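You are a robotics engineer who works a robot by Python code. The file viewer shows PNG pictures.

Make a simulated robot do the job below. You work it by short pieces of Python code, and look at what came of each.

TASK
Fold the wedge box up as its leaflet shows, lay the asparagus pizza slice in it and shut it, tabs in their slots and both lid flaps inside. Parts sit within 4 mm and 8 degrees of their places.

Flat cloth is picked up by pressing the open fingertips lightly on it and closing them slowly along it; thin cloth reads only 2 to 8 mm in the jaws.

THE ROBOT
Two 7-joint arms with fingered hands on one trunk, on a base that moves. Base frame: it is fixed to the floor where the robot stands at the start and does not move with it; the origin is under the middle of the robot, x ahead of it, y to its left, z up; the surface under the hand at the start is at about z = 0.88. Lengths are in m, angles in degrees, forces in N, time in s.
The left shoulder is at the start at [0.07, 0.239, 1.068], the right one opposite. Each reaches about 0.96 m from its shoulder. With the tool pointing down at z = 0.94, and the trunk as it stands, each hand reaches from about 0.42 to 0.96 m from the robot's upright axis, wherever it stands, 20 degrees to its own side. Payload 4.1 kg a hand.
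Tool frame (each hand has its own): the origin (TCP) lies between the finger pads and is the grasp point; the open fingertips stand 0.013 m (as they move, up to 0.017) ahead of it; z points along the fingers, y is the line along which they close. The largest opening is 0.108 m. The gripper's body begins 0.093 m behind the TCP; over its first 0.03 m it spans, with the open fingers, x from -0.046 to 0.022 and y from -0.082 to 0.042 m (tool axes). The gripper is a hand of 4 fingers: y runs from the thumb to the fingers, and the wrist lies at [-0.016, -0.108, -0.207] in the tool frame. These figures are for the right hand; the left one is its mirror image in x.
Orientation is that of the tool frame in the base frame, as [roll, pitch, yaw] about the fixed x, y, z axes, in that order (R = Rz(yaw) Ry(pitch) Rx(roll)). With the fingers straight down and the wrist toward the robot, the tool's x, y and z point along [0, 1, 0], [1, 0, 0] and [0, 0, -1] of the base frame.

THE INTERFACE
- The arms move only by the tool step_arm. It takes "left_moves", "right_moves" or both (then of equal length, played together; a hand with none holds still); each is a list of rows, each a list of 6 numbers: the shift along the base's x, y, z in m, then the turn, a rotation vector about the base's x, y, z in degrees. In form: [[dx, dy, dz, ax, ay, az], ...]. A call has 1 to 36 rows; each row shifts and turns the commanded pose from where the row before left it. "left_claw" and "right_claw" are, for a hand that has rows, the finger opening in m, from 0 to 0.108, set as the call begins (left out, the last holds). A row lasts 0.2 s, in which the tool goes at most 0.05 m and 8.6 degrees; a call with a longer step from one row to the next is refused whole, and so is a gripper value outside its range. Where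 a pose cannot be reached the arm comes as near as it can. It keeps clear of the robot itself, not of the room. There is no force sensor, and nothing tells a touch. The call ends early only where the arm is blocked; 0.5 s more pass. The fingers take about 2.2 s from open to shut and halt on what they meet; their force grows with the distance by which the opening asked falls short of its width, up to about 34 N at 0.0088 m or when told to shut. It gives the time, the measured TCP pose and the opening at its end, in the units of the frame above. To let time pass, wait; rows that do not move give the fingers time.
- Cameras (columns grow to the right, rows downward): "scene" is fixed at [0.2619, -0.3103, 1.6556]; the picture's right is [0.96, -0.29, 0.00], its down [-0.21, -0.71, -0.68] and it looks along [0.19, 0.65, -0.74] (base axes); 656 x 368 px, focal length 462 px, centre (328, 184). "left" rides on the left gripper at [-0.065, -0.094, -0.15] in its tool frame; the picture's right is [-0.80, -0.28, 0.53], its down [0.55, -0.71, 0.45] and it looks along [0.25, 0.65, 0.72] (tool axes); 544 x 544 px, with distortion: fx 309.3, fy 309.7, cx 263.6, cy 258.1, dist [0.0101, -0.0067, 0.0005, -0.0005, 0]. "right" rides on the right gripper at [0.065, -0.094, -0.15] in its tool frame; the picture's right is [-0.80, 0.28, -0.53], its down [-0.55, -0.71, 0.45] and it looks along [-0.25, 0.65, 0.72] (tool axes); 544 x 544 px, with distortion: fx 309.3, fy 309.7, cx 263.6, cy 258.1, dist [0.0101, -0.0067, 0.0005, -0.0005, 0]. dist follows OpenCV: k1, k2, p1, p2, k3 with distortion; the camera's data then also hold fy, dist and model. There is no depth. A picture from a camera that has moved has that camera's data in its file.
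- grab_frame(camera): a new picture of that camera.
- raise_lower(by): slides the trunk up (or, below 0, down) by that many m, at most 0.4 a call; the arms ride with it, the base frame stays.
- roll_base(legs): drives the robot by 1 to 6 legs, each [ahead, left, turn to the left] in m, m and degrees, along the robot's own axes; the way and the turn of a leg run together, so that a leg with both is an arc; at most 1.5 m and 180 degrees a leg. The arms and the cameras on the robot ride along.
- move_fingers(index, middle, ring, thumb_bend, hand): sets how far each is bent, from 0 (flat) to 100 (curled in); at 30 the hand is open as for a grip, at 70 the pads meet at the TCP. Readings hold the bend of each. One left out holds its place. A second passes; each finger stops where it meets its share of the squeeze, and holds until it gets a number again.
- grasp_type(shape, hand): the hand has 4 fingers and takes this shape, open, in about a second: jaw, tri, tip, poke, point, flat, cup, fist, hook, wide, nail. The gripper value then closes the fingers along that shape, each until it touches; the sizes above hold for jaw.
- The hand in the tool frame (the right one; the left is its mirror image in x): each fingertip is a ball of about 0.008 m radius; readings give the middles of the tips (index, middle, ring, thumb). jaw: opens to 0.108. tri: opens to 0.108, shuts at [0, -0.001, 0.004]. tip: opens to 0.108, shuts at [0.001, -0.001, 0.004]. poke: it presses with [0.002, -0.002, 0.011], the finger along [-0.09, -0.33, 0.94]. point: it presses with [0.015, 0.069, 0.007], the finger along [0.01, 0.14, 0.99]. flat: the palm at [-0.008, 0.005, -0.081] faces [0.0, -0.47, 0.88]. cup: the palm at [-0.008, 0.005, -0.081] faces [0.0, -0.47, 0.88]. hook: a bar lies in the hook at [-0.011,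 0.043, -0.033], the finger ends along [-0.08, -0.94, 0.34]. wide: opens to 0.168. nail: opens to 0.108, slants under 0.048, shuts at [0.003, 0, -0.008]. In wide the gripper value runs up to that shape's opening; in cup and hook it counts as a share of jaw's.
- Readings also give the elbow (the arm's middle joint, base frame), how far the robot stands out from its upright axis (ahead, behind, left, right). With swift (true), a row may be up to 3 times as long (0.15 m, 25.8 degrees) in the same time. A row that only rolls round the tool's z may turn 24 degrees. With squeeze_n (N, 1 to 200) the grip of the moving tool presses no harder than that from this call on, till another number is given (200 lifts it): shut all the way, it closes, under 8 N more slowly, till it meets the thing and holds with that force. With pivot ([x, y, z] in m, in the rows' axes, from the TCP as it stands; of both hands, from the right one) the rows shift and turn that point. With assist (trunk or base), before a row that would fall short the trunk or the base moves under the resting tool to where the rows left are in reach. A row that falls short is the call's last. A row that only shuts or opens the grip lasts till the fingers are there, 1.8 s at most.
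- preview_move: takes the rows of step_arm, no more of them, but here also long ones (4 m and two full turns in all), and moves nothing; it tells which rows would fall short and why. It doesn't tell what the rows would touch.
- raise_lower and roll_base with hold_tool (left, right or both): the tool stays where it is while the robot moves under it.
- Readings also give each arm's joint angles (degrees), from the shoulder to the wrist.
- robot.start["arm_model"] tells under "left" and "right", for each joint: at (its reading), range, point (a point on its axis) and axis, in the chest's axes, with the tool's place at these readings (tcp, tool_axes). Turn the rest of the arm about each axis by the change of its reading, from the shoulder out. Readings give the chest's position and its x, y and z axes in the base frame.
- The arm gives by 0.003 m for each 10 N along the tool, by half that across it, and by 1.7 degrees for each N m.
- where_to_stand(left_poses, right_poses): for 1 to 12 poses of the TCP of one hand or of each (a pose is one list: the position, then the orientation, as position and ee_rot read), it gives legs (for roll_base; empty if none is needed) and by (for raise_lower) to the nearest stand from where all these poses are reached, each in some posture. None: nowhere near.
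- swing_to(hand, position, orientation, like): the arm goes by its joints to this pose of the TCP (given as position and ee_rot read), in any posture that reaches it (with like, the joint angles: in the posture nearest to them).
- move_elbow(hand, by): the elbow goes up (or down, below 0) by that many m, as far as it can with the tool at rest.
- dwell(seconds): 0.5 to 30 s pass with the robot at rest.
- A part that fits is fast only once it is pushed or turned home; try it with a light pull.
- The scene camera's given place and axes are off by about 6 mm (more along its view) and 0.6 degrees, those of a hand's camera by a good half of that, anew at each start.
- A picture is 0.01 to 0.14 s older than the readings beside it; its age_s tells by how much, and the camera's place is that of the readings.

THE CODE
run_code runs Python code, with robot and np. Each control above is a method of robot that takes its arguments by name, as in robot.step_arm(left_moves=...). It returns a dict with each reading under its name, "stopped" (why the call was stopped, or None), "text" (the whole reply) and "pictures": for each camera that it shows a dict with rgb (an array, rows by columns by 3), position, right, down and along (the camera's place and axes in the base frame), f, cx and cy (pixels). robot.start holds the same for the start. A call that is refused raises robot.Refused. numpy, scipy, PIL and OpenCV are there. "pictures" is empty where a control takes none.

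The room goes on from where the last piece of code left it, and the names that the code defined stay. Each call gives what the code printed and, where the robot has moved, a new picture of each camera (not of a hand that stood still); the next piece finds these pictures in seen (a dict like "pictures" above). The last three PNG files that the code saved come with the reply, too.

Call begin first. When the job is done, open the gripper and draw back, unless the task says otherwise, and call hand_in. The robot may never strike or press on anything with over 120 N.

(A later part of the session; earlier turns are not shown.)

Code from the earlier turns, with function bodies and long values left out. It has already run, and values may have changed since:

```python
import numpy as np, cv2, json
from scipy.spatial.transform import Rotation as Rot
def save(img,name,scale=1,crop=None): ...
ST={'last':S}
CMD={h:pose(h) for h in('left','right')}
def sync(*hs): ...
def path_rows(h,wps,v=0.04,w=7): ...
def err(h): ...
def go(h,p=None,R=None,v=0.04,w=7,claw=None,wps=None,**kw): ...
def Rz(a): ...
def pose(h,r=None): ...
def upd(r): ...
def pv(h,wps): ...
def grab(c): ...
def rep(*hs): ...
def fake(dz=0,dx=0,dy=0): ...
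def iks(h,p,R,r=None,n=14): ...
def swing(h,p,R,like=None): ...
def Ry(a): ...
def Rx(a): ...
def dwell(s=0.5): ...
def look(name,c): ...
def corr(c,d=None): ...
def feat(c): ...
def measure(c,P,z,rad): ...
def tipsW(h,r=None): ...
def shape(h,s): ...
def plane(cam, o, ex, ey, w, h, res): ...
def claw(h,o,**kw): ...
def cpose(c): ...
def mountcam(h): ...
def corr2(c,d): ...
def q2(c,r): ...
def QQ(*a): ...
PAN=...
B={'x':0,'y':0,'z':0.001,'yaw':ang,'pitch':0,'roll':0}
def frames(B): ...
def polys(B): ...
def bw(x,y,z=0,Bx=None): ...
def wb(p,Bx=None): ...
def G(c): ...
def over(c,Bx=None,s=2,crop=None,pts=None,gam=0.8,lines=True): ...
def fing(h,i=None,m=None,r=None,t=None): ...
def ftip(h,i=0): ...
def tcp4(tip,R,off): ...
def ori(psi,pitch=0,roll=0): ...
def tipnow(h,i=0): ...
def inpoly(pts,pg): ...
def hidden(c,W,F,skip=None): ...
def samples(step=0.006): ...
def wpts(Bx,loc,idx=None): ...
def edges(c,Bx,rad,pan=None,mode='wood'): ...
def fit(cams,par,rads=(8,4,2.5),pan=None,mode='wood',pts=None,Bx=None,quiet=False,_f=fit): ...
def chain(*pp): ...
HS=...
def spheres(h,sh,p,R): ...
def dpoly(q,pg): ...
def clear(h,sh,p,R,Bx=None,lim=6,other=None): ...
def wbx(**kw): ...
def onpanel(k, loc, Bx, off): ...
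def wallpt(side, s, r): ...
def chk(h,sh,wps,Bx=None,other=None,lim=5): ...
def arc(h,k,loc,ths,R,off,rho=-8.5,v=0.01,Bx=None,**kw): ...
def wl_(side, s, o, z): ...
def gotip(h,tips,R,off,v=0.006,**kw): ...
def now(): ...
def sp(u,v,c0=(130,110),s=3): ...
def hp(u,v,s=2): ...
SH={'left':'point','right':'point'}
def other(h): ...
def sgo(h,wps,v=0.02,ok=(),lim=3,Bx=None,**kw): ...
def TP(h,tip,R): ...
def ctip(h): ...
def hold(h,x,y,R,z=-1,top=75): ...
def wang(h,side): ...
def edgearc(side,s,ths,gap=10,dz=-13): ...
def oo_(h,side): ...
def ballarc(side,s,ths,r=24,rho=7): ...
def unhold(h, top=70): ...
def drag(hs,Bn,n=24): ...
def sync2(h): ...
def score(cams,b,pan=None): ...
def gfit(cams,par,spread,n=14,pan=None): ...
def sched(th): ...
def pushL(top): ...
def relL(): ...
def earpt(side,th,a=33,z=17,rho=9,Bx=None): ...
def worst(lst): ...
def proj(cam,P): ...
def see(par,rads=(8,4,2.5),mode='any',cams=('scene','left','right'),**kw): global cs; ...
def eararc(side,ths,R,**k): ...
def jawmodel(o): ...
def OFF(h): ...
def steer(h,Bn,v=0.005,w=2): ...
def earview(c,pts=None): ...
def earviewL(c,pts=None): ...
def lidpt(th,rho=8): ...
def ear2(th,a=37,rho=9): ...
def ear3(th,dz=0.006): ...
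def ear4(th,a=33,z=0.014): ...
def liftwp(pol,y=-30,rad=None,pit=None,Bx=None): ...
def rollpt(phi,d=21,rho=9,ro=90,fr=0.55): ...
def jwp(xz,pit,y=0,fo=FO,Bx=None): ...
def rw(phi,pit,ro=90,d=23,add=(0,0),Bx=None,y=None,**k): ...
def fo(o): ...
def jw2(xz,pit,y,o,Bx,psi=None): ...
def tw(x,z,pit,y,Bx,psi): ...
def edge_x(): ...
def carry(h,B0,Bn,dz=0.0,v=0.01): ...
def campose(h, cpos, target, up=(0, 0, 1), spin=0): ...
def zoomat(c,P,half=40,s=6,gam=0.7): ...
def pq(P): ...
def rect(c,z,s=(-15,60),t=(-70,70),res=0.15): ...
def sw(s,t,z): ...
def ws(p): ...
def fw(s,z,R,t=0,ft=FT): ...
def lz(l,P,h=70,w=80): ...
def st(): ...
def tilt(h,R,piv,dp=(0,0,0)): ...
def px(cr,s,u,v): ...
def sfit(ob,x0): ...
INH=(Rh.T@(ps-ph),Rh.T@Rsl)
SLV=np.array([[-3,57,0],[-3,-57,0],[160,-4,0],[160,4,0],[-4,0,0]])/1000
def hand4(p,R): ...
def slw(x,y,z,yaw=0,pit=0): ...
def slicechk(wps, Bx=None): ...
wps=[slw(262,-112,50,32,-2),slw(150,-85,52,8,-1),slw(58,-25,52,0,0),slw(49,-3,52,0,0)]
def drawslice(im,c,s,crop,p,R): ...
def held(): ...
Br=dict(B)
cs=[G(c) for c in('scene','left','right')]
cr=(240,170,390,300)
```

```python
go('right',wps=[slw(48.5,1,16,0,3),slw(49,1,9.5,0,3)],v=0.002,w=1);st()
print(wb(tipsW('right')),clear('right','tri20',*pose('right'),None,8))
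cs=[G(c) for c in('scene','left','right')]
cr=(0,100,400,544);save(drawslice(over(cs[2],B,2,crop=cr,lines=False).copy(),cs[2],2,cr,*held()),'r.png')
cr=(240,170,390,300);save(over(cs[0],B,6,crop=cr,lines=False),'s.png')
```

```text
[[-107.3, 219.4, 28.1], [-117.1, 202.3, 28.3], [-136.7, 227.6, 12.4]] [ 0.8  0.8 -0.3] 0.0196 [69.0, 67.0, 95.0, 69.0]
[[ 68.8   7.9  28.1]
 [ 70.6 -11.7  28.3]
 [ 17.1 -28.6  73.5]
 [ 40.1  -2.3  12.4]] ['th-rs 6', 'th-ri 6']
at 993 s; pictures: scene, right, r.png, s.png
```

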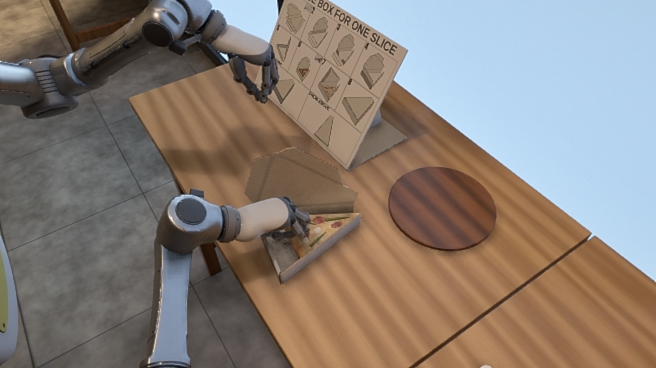

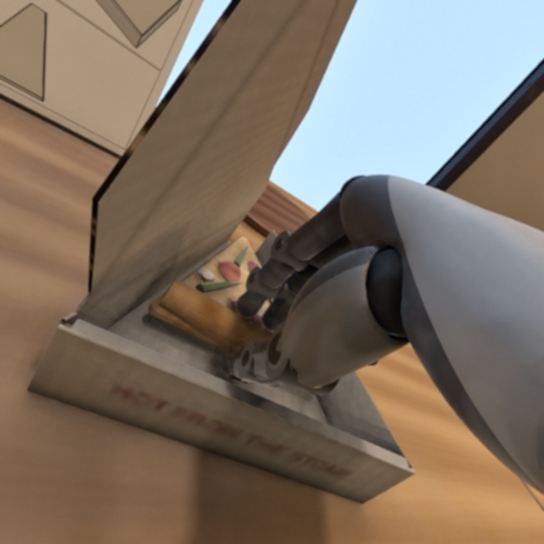

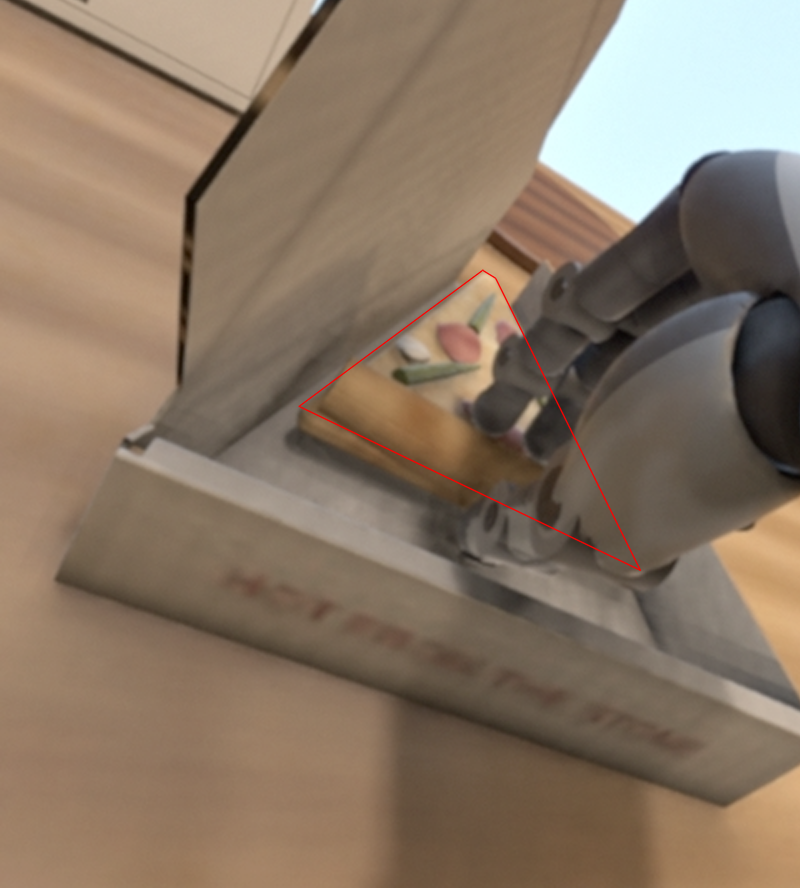

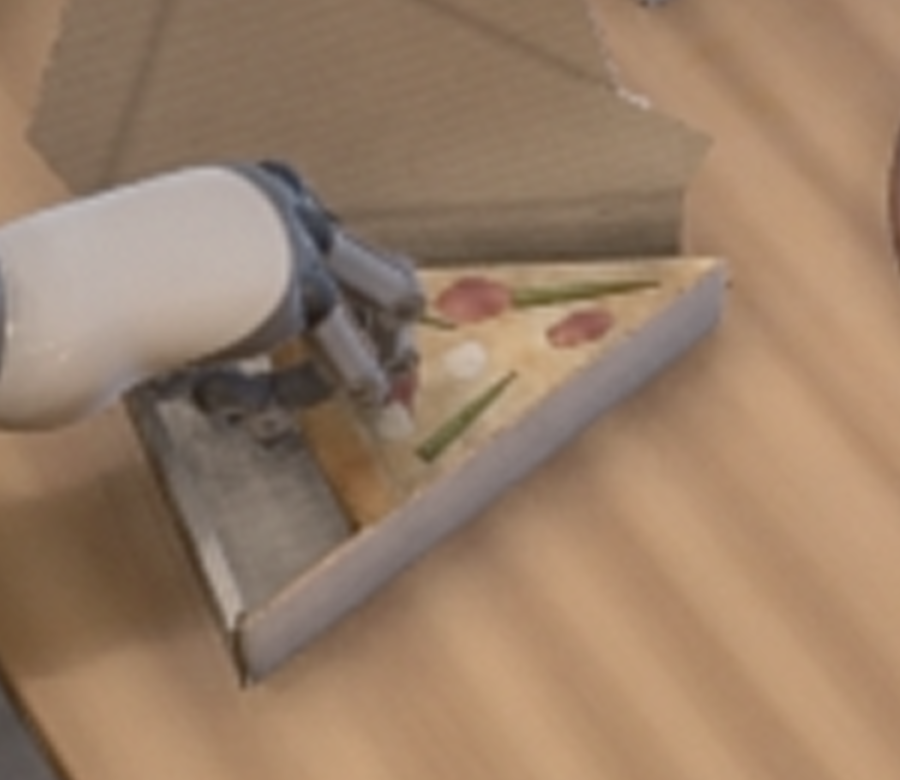

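```python
go('right',CMD['right'][0]+[0,0,-0.0015],v=0.001)
fing('right',65,65,None,64);print(wb(tipsW('right')).tolist())
fing('right',60,60,None,62);print(wb(tipsW('right')).tolist())
cs=[G(c) for c in('scene','left','right')]
cr=(0,100,400,544);save(over(cs[2],B,2,crop=cr,lines=False),'r.png')
cr=(240,170,390,300);save(over(cs[0],B,6,crop=cr,lines=False),'s.png')
```

```text
[[74.6, 6.7, 31.0], [73.2, -11.6, 29.1], [17.5, -28.6, 73.4], [36.6, -1.3, 12.7]]
[[80.7, 5.9, 33.4], [78.9, -12.6, 32.7], [17.7, -28.6, 73.4], [42.6, -0.9, 17.0]]
at 997 s; pictures: scene, right, r.png, s.png
```

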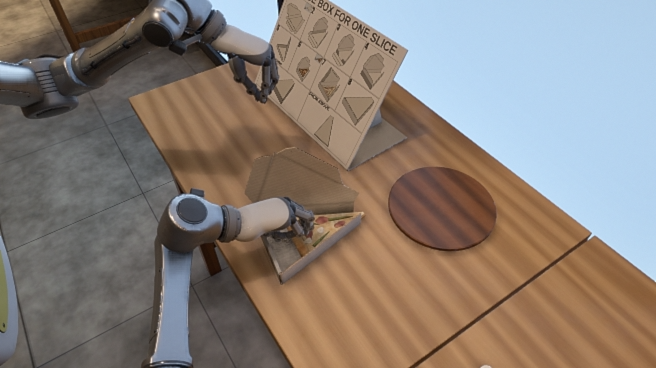

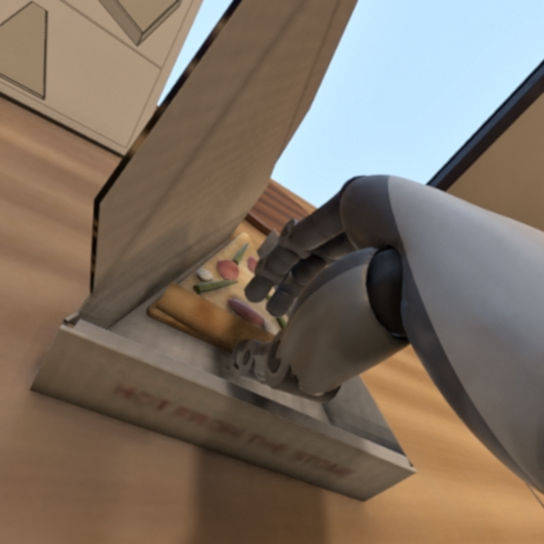

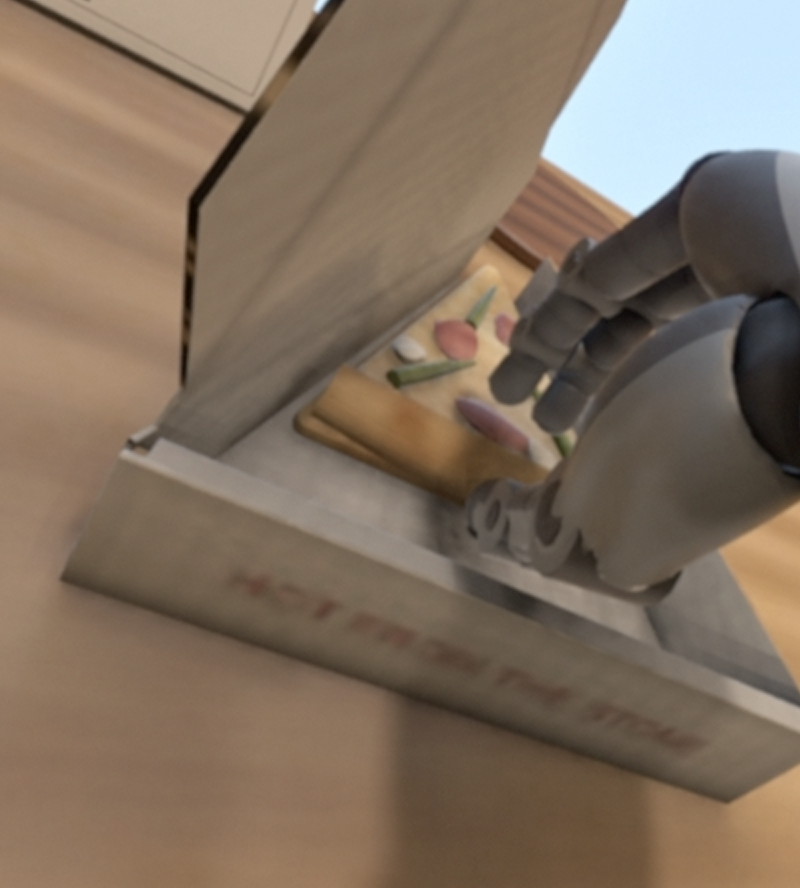

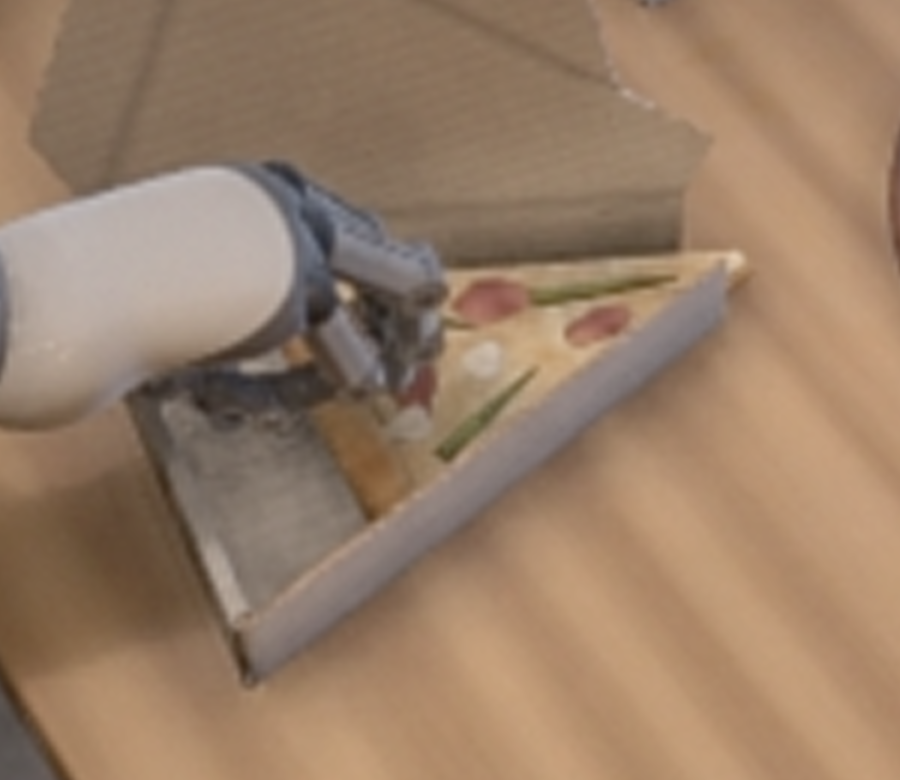

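```python
p,R=CMD['right'];d=Rz(B['yaw'])
go('right',wps=[(p+d@[-0.001,0,0.004],None),(p+d@[0.0,0,0.035],None),(p+d@[0.0,-0.02,0.06],ori(B['yaw'],-10))],v=0.006)
sgo('right',[(bw(110,-65,85),ori(B['yaw']+10,5))],v=0.02)
shape('right','jaw');SH['right']='jaw108'
see(['x','y','yaw','lid'])
def boxrect(c,z=9.3,Bx=None,xr=(-20,230),yr=(-110,110),res=0.25):
    b=Bx or B;Q=Rz(b['yaw']);im=plane(c,bw(xr[1],yr[1],z,b),-Q[:,1],-Q[:,0],(yr[1]-yr[0])/1000,(xr[1]-xr[0])/1000,res/1000).copy()
    f=lambda x,y:(int((yr[1]-y)/res),int((xr[1]-x)/res))
    for x in range(0,230,20): cv2.line(im,f(x,3),f(x,-3),(0,0,255),1);cv2.putText(im,str(x),f(x,yr[1]-1),0,0.5,(0,0,255),1)
    cv2.line(im,f(-20,0),f(230,0),(0,0,255),1)
    cv2.polylines(im,[np.array([f(0,85),f(0,-85),f(202,-16.5),f(202,16.5)])],True,(0,255,0),1);return im
save(boxrect(cs[2]),'o.png');print(wb(cs[2]['position']))
```

```text
1002.4 {'x': 77.1, 'y': 30.8, 'yaw': -9.7, 'lid': -1.8} [181, 91, 107]
[ 25.5 -11.1 243.1]
at 1002 s; pictures: scene, right, o.png
```

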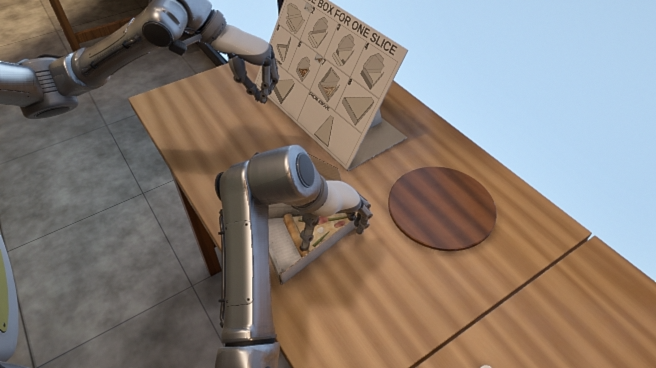

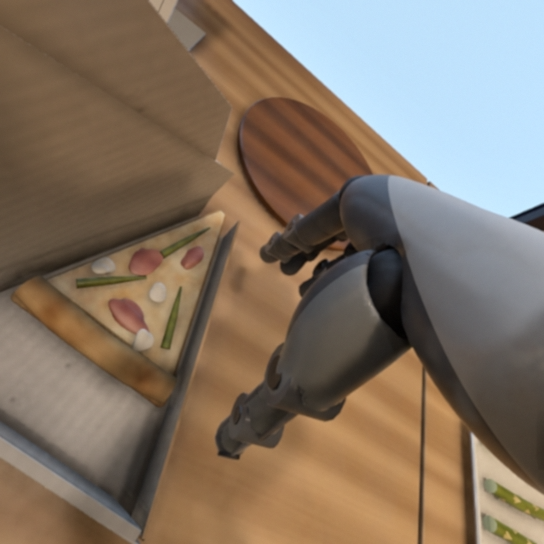

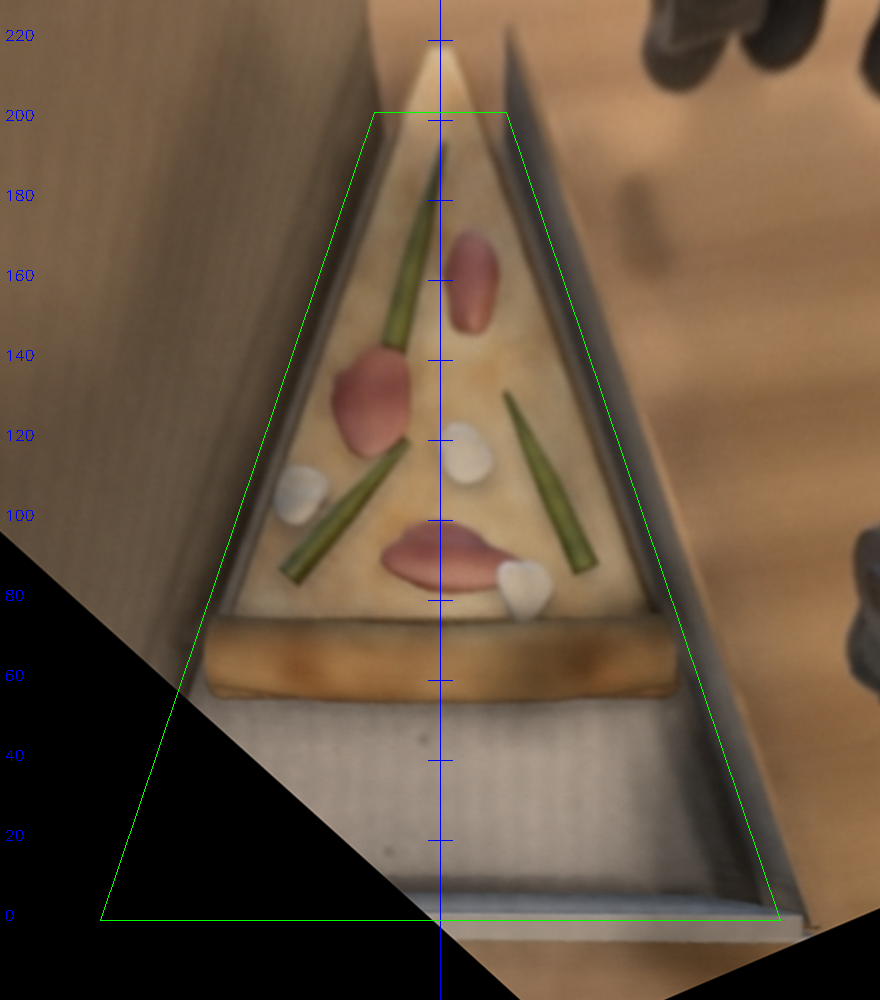

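```python
R=ori(B['yaw'],0);FT=np.array([0,0.0615,0.004])
def fb(x,z,y=7): return (bw(x,y,z)-R@FT,R)
wps=[fb(100,80,-10),fb(90,50),fb(89,28)]
print(pv('right',wps+[fb(47,21)]),chk('right','jaw108',wps+[fb(47,21)],None,other('right'),10))
sgo('right',wps,v=0.012);sync2('right')
go('right',*fb(88,20),v=0.002);print(wb(tipsW('right')),err('right'))
go('right',*fb(58,20),v=0.003);print(wb(tipsW('right')),err('right'))
B1=dict(B);see(['x','y','yaw','lid'])
save(boxrect(cs[2]),'o.png');print(wb(cs[2]['position']))
```

```text
every row is in reach {}
sync right [ 0.5  0.1 -0.7]
[[ 88.3  16.4  20.2]
 [ 88.7  -1.8  19.6]
 [ 88.7 -20.5  23.8]
 [-34.3   0.3  22.1]] (array([0.8, 0.3, 0.4]), array([ 0. ,  0.1, -0. ]))
[[ 57.9  15.4  21.3]
 [ 58.   -2.8  21.2]
 [ 57.4 -21.6  24.9]
 [-65.6  -0.8  23. ]] (array([-0.7, -0.6,  1.4]), array([ 0.,  0., -0.]))
1009.8 {'x': 67.6, 'y': 33.0, 'yaw': -10.6, 'lid': -1.1} [190, 111, 58]
[-85.   70.9 175.5]
at 1010 s; pictures: scene, right, o.png
```

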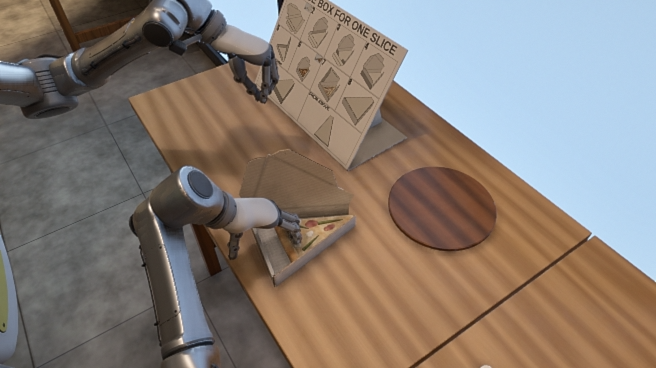

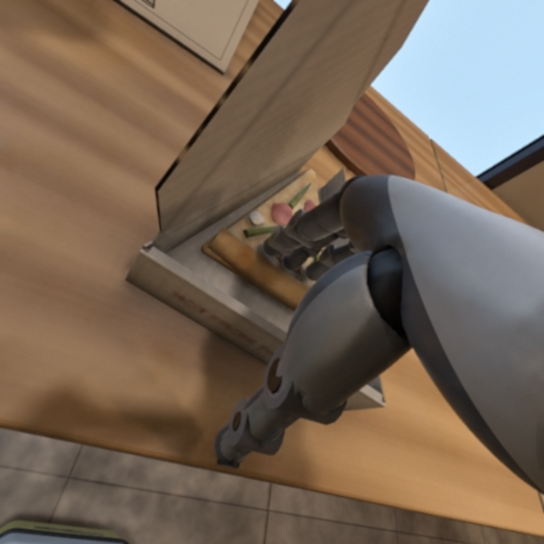

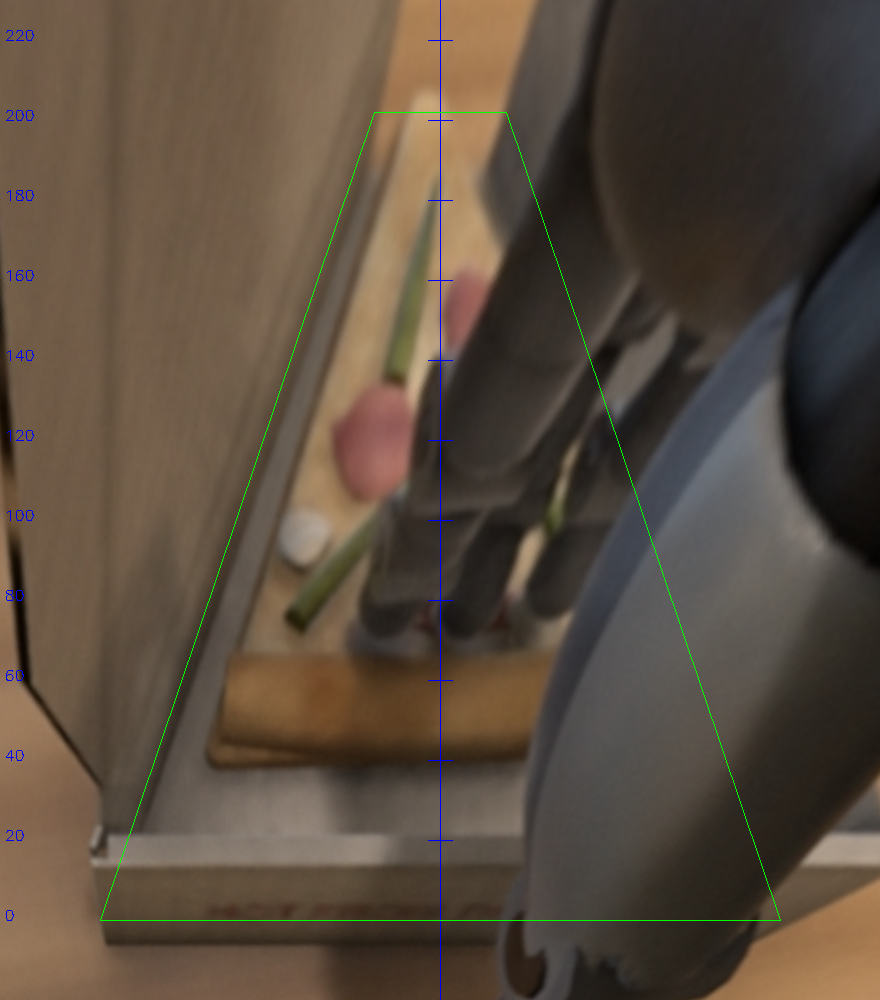

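```python
R=ori(B['yaw'],0);t=wb(CMD['right'][0]);print(t,wb(tipsW('right')))
go('right',bw(31,7,26.5),R,v=0.013,claw=0.062,squeeze_n=10);dwell(0.5);print(wb(tipsW('right')),err('right'));SH['right']='jaw60'
go('right',bw(25,7,26.5),R,v=0.01,claw=0.050);dwell(0.5);print(wb(tipsW('right')),err('right'));SH['right']='jaw50'
see(['x','y','yaw','lid'])
save(boxrect(cs[2]),'o.png');print(wb(cs[2]['position']),ST['last']['right_opening'])
```

```text
[ 6.1  6.4 24. ] [[ 67.3  15.8  21.3]
 [ 67.8  -2.4  21.2]
 [ 67.5 -21.2  24.9]
 [-55.8  -2.4  23. ]]
[[ 69.3  16.1  23.2]
 [ 85.6  -2.2  23.5]
 [ 70.5 -21.1  27.8]
 [-10.9   3.3  24.2]] (array([-1.4,  0.4,  0.9]), array([0. , 0. , 0.4]))
[[ 55.9  15.4  23. ]
 [ 57.8  -3.4  22.9]
 [ 57.2 -21.4  27.3]
 [ -7.7   3.1  24.1]] (array([-0.9, -0.2,  0.7]), array([0. , 0. , 0.4]))
1012.8 {'x': 76.0, 'y': 33.4, 'yaw': -10.6, 'lid': -1.1} [193, 118, 86]
[-73.   69.3 177.6] 0.0494
at 1013 s; pictures: scene, right, o.png
```

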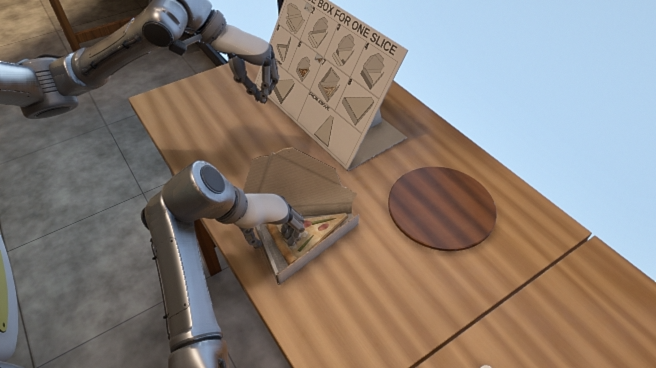

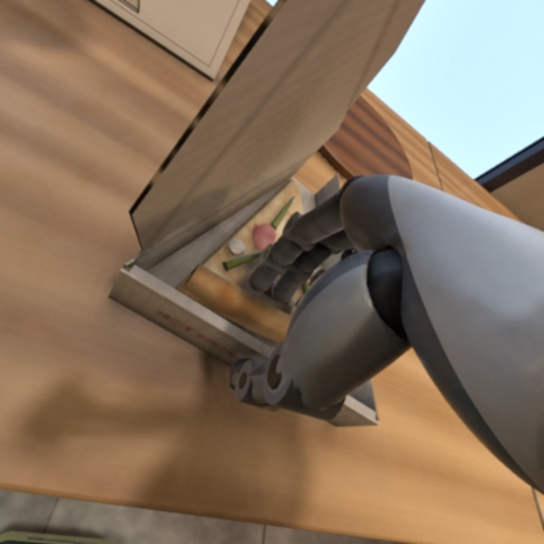

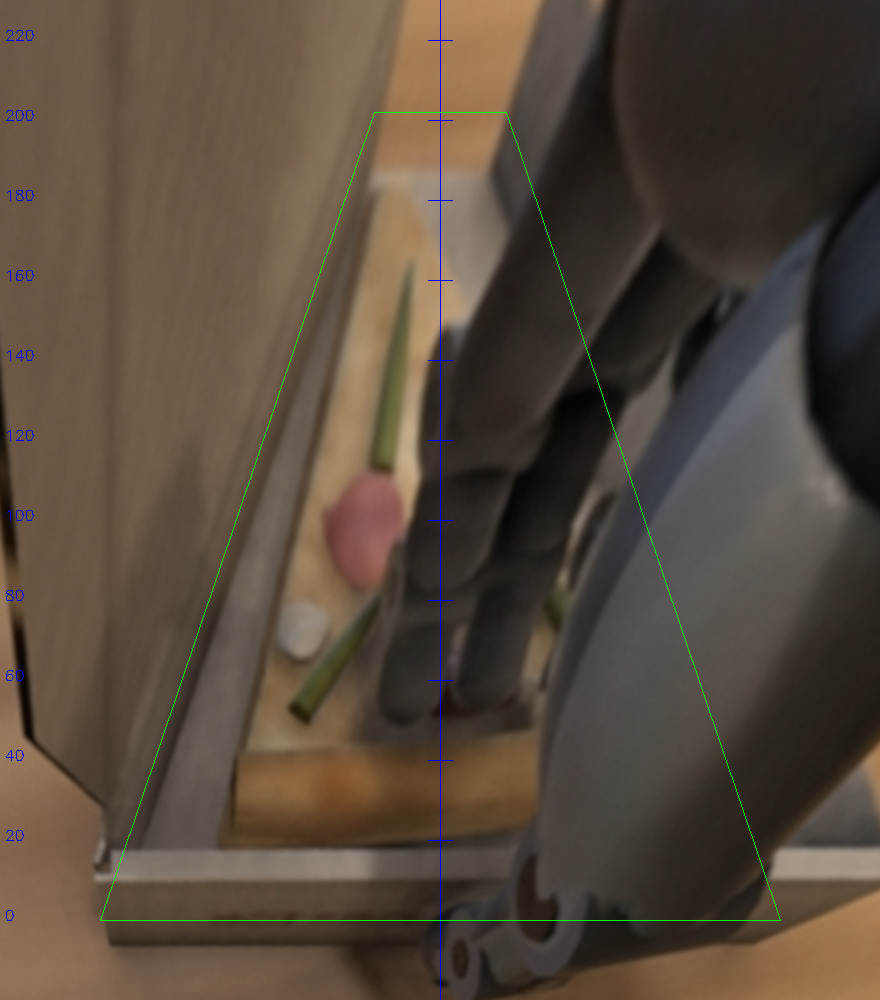

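```python
go('right',bw(21,7,27),ori(B['yaw'],0),v=0.01,claw=0.066);SH['right']='jaw60'
go('right',CMD['right'][0]+[0,0,0.04],v=0.008)
sgo('right',[(bw(60,-30,85),ori(B['yaw'],0)),(bw(120,-70,85),ori(B['yaw']+10,5))],v=0.02)
see(['x','y','yaw','lid'])
save(boxrect(cs[2]),'o.png');print(wb(cs[2]['position']))
```

```text
1017.8 {'x': 77.2, 'y': 33.4, 'yaw': -10.2, 'lid': -0.7} [165, 119, 47]
[ 30.5 -20.6 244.7]
at 1018 s; pictures: scene, right, o.png
```

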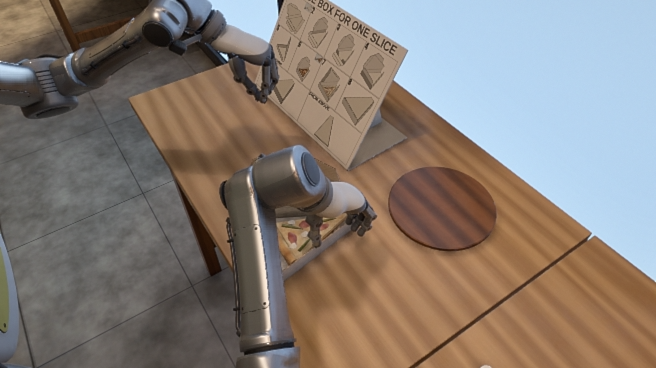

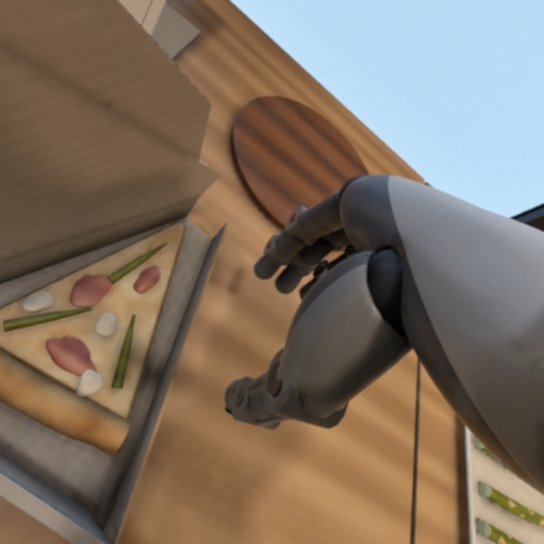

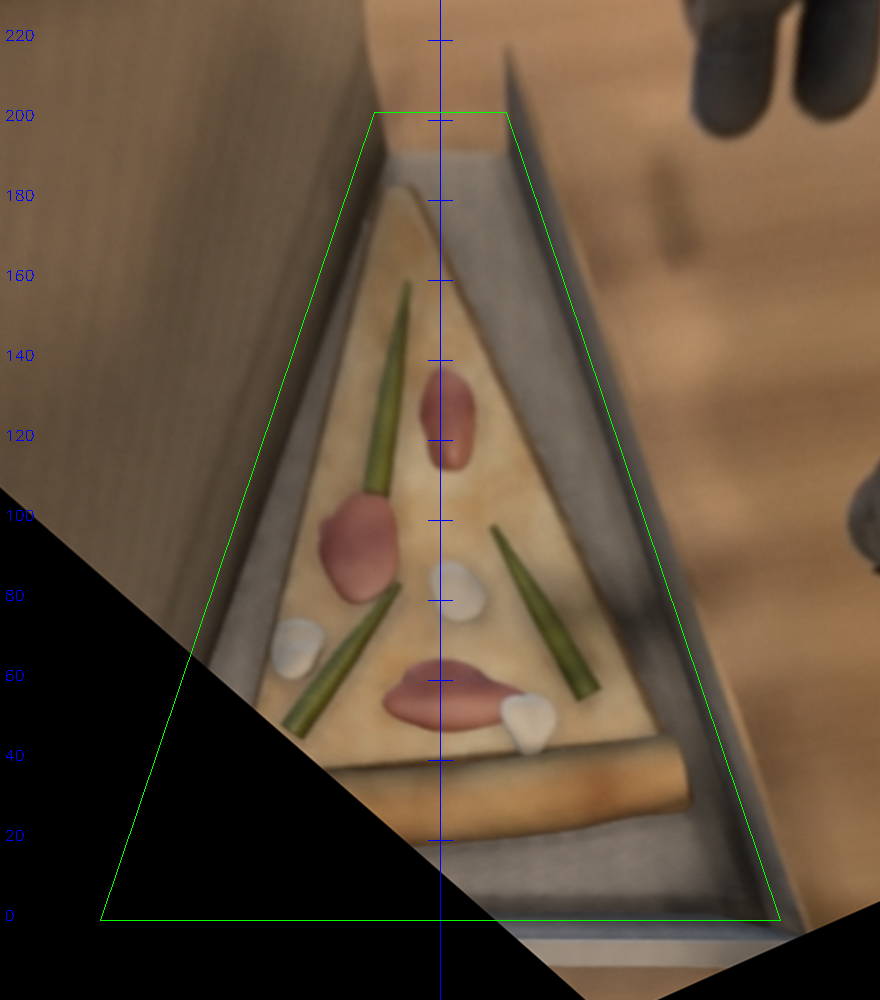

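```python
shape('right','tip');claw('right',0.070,squeeze_n=10);SH['right']='jaw80'
ft=np.array(ST['last']['right_fingertips']);print(np.round(ft*1000,1).tolist())
HS['tip70']={'idx':HS['jaw80']['idx'][:len(HS['jaw80']['idx'])//3]*[0,1,1,1],'th':HS['jaw60']['th']-[0,0.004,0,0]};SH['right']='tip70'
R=ori(B['yaw'],0)
sgo('right',[(bw(60,-50,80),R),(bw(27,-43,62),R)],v=0.015);sync2('right')
see(['x','y','yaw','lid'])
print(chk('right','tip70',[(bw(27,-43,26.5),R)],None,None,8))
go('right',bw(27,-43,26.5),R,v=0.005);print(wb(tipsW('right')).tolist(),err('right'))
go('right',bw(23,-43,26.5),R,v=0.01,claw=0.058);dwell(0.5);print(wb(tipsW('right'))[[0,3]].tolist(),ST['last']['right_opening'])
go('right',bw(22,-43,26.5),R,v=0.01,claw=0.046);dwell(0.5);print(wb(tipsW('right'))[[0,3]].tolist(),ST['last']['right_opening'])
cs=[G(c) for c in('scene','left','right')]
save(boxrect(cs[2]),'o.png');print(wb(cs[2]['position']))
```

```text
[[0.9, 42.6, 4.0], [-9.7, -4.2, -50.3], [-26.5, -7.0, -60.6], [-5.1, -43.0, 2.9]]
sync right [ 1.3 -1.2  0.8]
1022.9 {'x': 74.4, 'y': 31.9, 'yaw': -10.0, 'lid': -1.9} [186, 78, 89]
{'th-ro': 3.0, 'th-rs': 3.0, 'idx-wr': 2.0, 'th-er': 5.0, 'th-ri': 8.0}
[[66.7, -42.5, 23.5], [19.8, -53.0, 77.8], [17.0, -69.7, 88.1], [-18.9, -48.4, 24.6]] (array([-3. ,  0.2,  1. ]), array([-0.1,  0. ,  0.1]))
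[[50.8, -43.6, 23.0], [-13.8, -45.8, 23.7]] 0.0521
[[48.9, -43.6, 23.0], [-12.0, -46.4, 24.7]] 0.0457
[-70.5  22.2 177.2]
at 1027 s; pictures: scene, right, o.png
```

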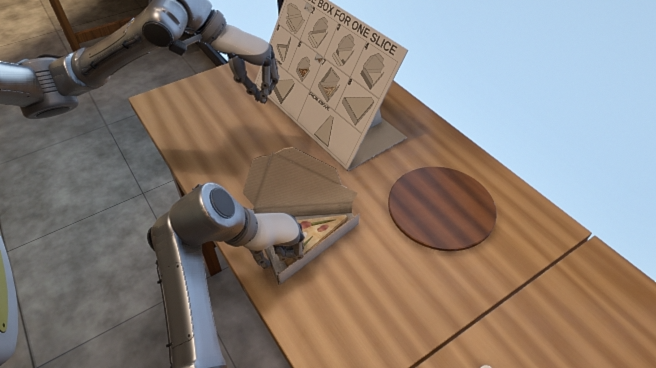

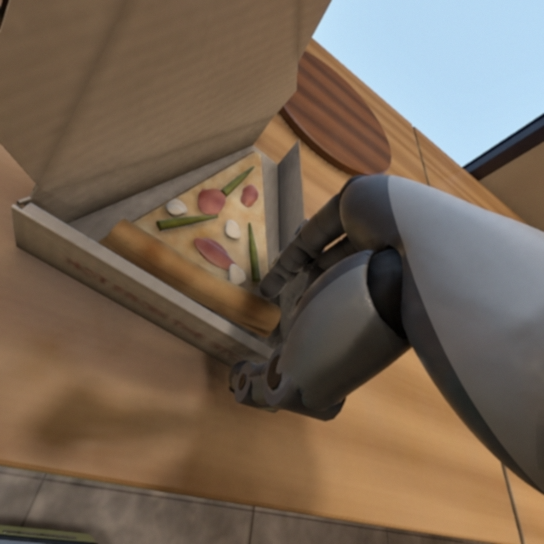

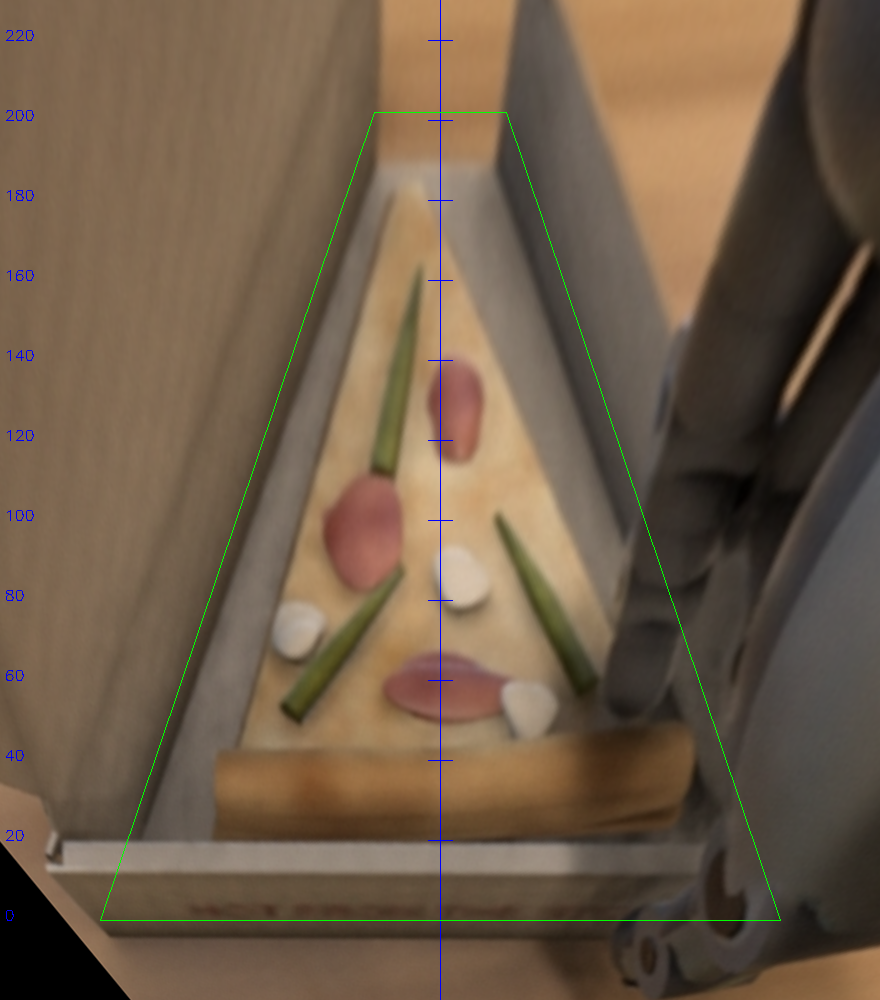

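```python
go('right',bw(21.5,-43,26.5),R,v=0.01,claw=0.038);dwell(0.5);print(wb(tipsW('right'))[[0,3]].tolist(),ST['last']['right_opening'])
cs=[G(c) for c in('scene','left','right')]
save(boxrect(cs[2]),'o.png');print(wb(cs[2]['position']))
```

```text
[[47.4, -42.5, 23.2], [-7.5, -45.1, 25.9]] 0.0377
[-70.7  22.1 178.7]
at 1029 s; pictures: scene, right, o.png
```

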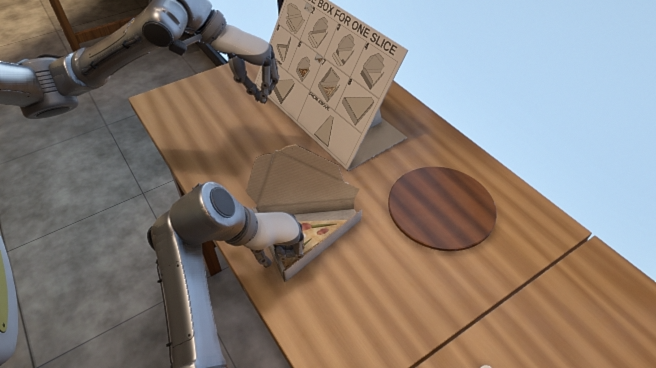

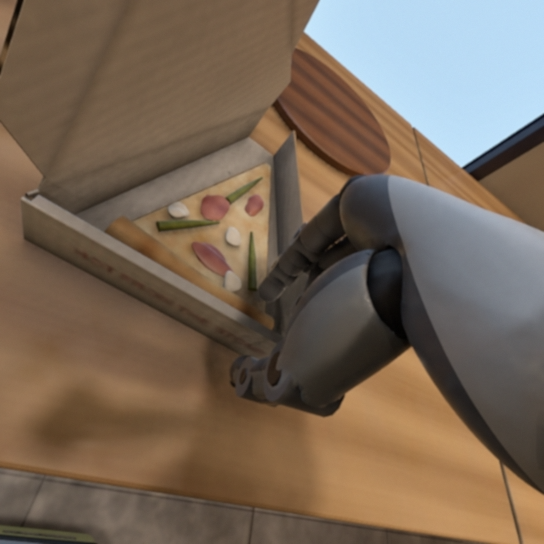

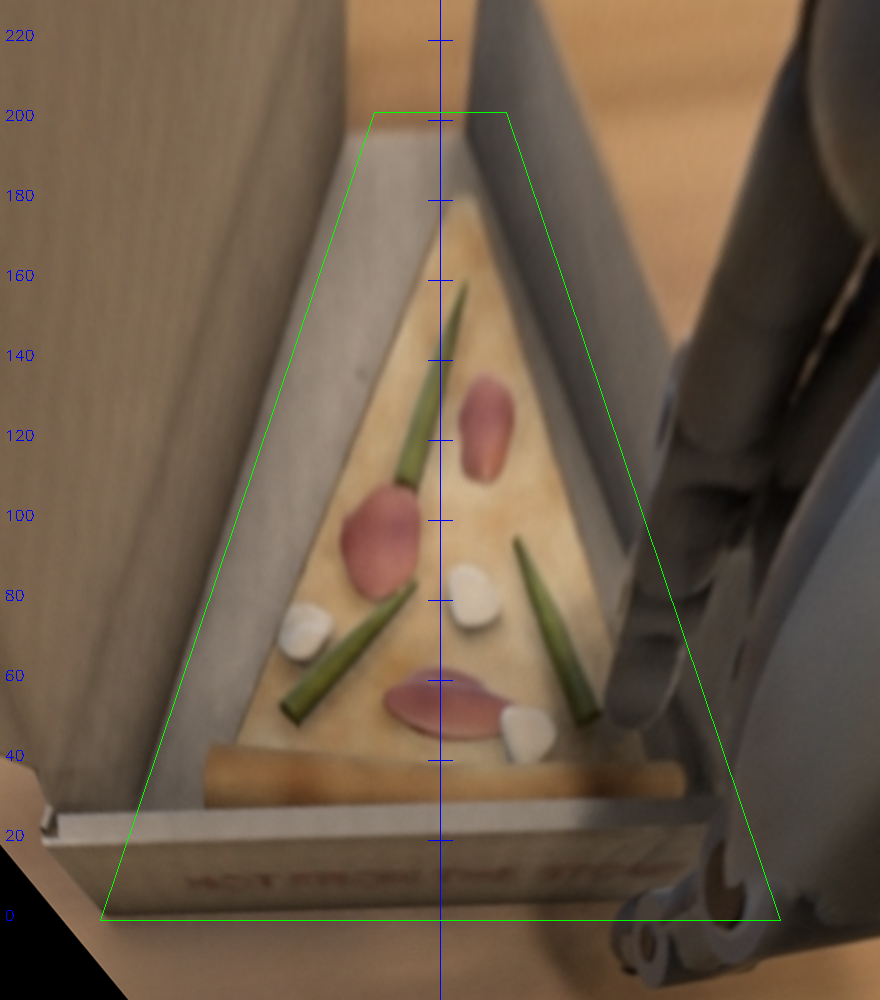

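```python
go('right',bw(24,-43,28),R,v=0.01,claw=0.056)
go('right',CMD['right'][0]+[0,0,0.045],v=0.008)
see(['x','y','yaw','lid'])
def topview():
    sgo('right',[(bw(95,-65,95),ori(B['yaw']+10,-3))],v=0.02)
    global cs,Bv
    cs=[G(c) for c in('scene','left','right')];fit(cs,['x','y','yaw','lid'],mode='any')
    Bv=dict(B);fit([cs[2]],['x','y','yaw'],rads=(8,4,2.5),mode='any',Bx=Bv)
    a=boxrect(cs[2],9.3,Bv,res=0.3);b=boxrect(cs[2],1.8,Bv,res=0.3)
    save(np.hstack([a,b]),'o.png');print(wb(cs[2]['position']))
topview()
```

```text
1031.7 {'x': 85.3, 'y': 32.2, 'yaw': -8.4, 'lid': -1.5} [261, 125, 107]
{'x': 86.0, 'y': 33.0, 'yaw': -8.4, 'lid': -1.1} [309, 128, 82]
{'x': 84.0, 'y': 32.4, 'yaw': -8.1} [95]
[-14.7 -18.  242.1]
at 1033 s; pictures: scene, right, o.png
```

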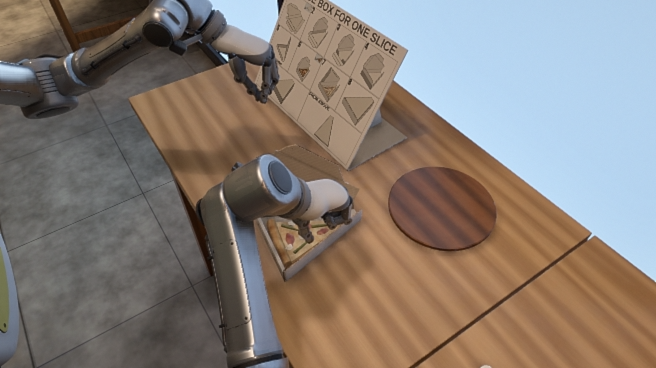

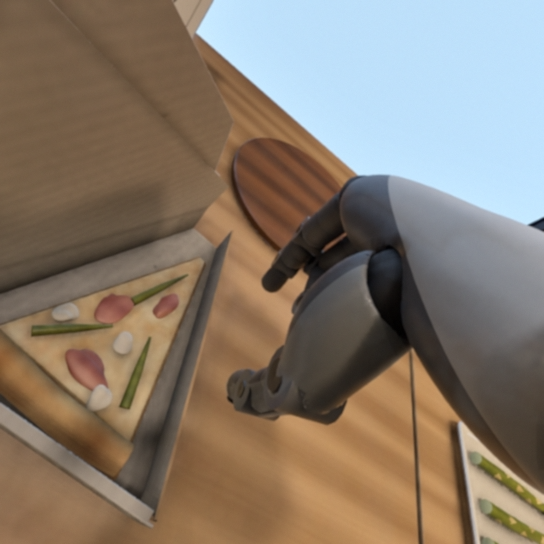

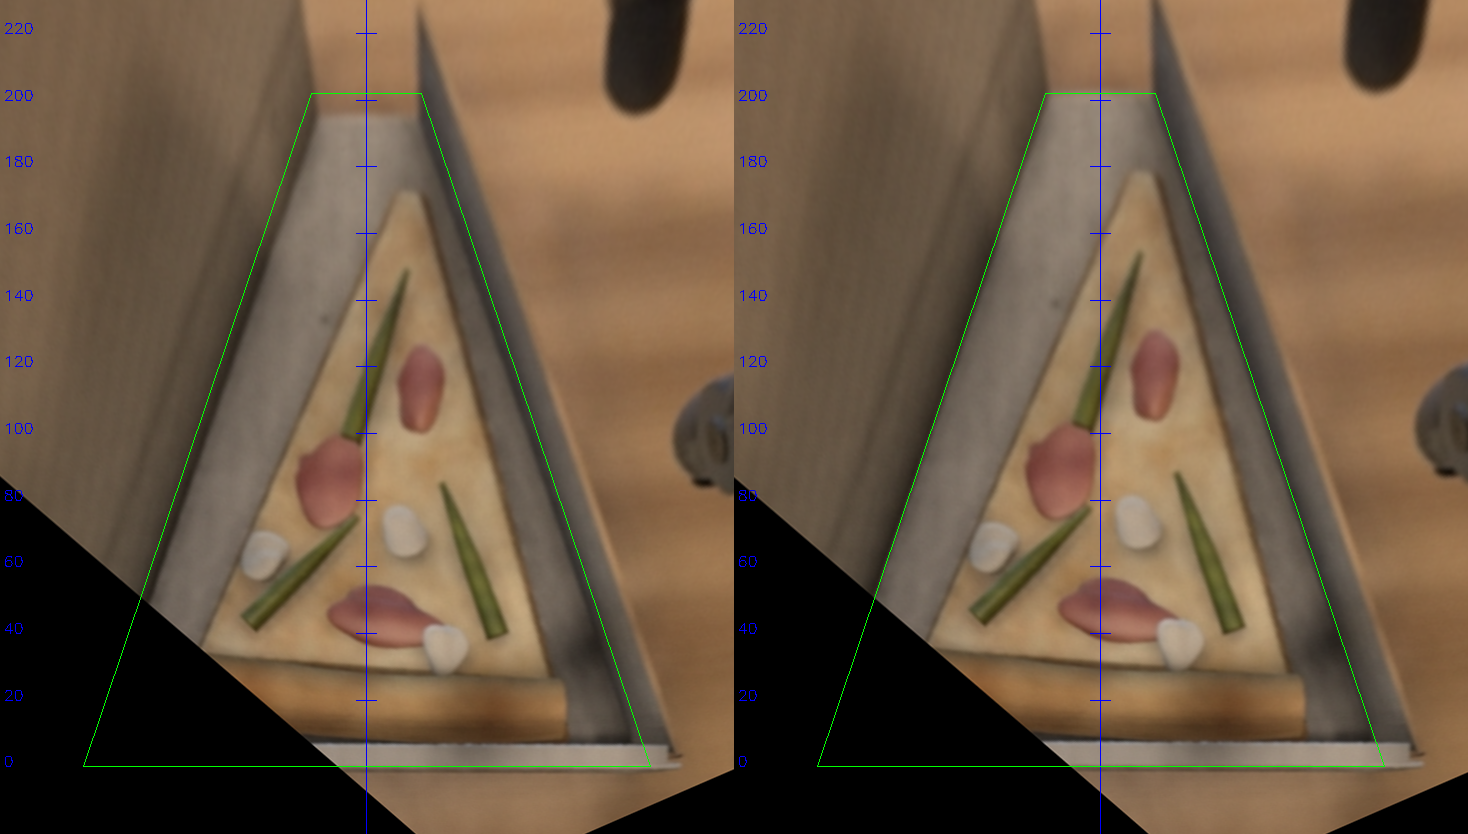

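```python
B.update(x=(B['x']+Bv['x'])/2,y=(B['y']+Bv['y'])/2,yaw=(B['yaw']+Bv['yaw'])/2)
RR=ori(B['yaw']+88,-10);FT=np.array([-0.010,0.0615,0.004])
def fr3(x,y,z,dpsi=0): Q=Rz(dpsi)@RR;return (bw(x,y,z)-Q@FT,Q)
sgo('right',[(bw(90,-100,100),ori(B['yaw']+50,-5)),fr3(80,-30,85)],v=0.025)
shape('right','jaw');SH['right']='jaw108'
RL=ori(B['yaw'],0);wl=[(np.array([0.06,0.22,0.2]),ori(-20,0)),(bw(-45,60,150),RL),(bw(-25,22,90),RL),(bw(0,22,60),RL)]
print(pv('left',wl),chk('left','jaw0',wl,None,other('left'),8))
print(pv('right',[fr3(78,-4,18),fr3(90,0,18,4)]))
print(clear('right','jaw108',*fr3(78,-4,18),None,8,('left','jaw0',bw(0,22,48),RL)),clear('left','jaw0',bw(0,22,48),RL,None,8))
```

```text
left hand would fall short: row 3 (row 3: joint 3, 4 at its end (1 is at the shoulder); short by 0.011 m and 1.0 degrees; another posture of the arm reaches the last pose; with assist the robot looks for a place from which the rows are in reach) {'palm-fr': 6.0}
every row is in reach
['th-table -8'] ['idx-ro 1', 'idx-rs -1', 'idx-ri -1', 'th-ro 2', 'th-rs 2', 'th-ri 5', 'palm-fr 6']
at 1038 s; pictures: scene, right
```

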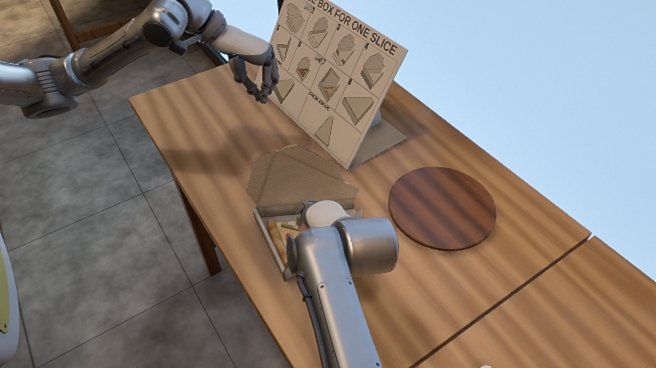

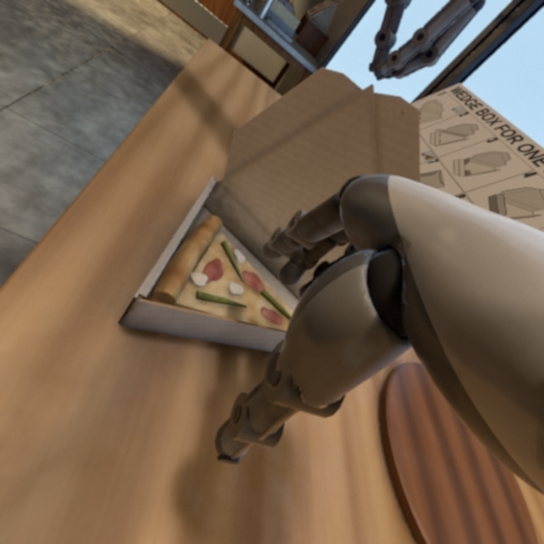

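```python
sgo('right',[(CMD['right'][0]+[0.03,-0.05,0.03],None)],v=0.03)
r=upd(robot.roll_base(legs=[[-0.06,0,0]]));sync();print(r['robot x, y, heading'])
fing('right',30,30,30,100);dwell(0.8)
print(np.round(np.array(ST['last']['right_fingertips'])*1000,1).tolist())
HS['f3']={'idx':HS['jaw108']['idx'],'th':HS['point']['th']};SH['right']='f3'
see(['x','y','yaw','lid'])
RL=ori(B['yaw'],0);wl=[(np.array([0.04,0.25,0.13]),ori(-25,0)),(bw(-80,120,75),ori(-20,0)),(bw(-70,18,70),RL),(bw(0,18,62),RL)]
print(pv('left',wl),chk('left','jaw0',wl,None,other('left'),8))
print(pv('right',[fr3(78,-4,60),fr3(78,-4,18),fr3(90,0,18,4)]));rep()
```

```text
[-0.1921, 0.0237, 16.9]
[[9.1, 63.6, 3.0], [-10.1, 61.4, 4.1], [-27.6, 61.9, -0.7], [10.5, 35.2, -32.0]]
1043.3 {'x': 85.7, 'y': 32.2, 'yaw': -8.2, 'lid': -1.0} [229, 233, 232]
every row is in reach {}
every row is in reach
left [141.1 239.4 199.3] [175.   -0.1  55.1] open 0.0 err [-0.1  0.   0.2] [0. 0. 0.] q [21.3, 42.2, -14.0, 123.9, 49.6, -80.4, 8.6]
right [ 105.8 -117.5  109.7] [169.7   0.  169.7] open 0.0299 err [-0.2 -0.   0.5] [-0.  -0.1  0.1] q [45.3, 54.2, -60.6, 113.9, 81.6, -41.4, -22.8]
at 1043 s; pictures: scene, right, left
```

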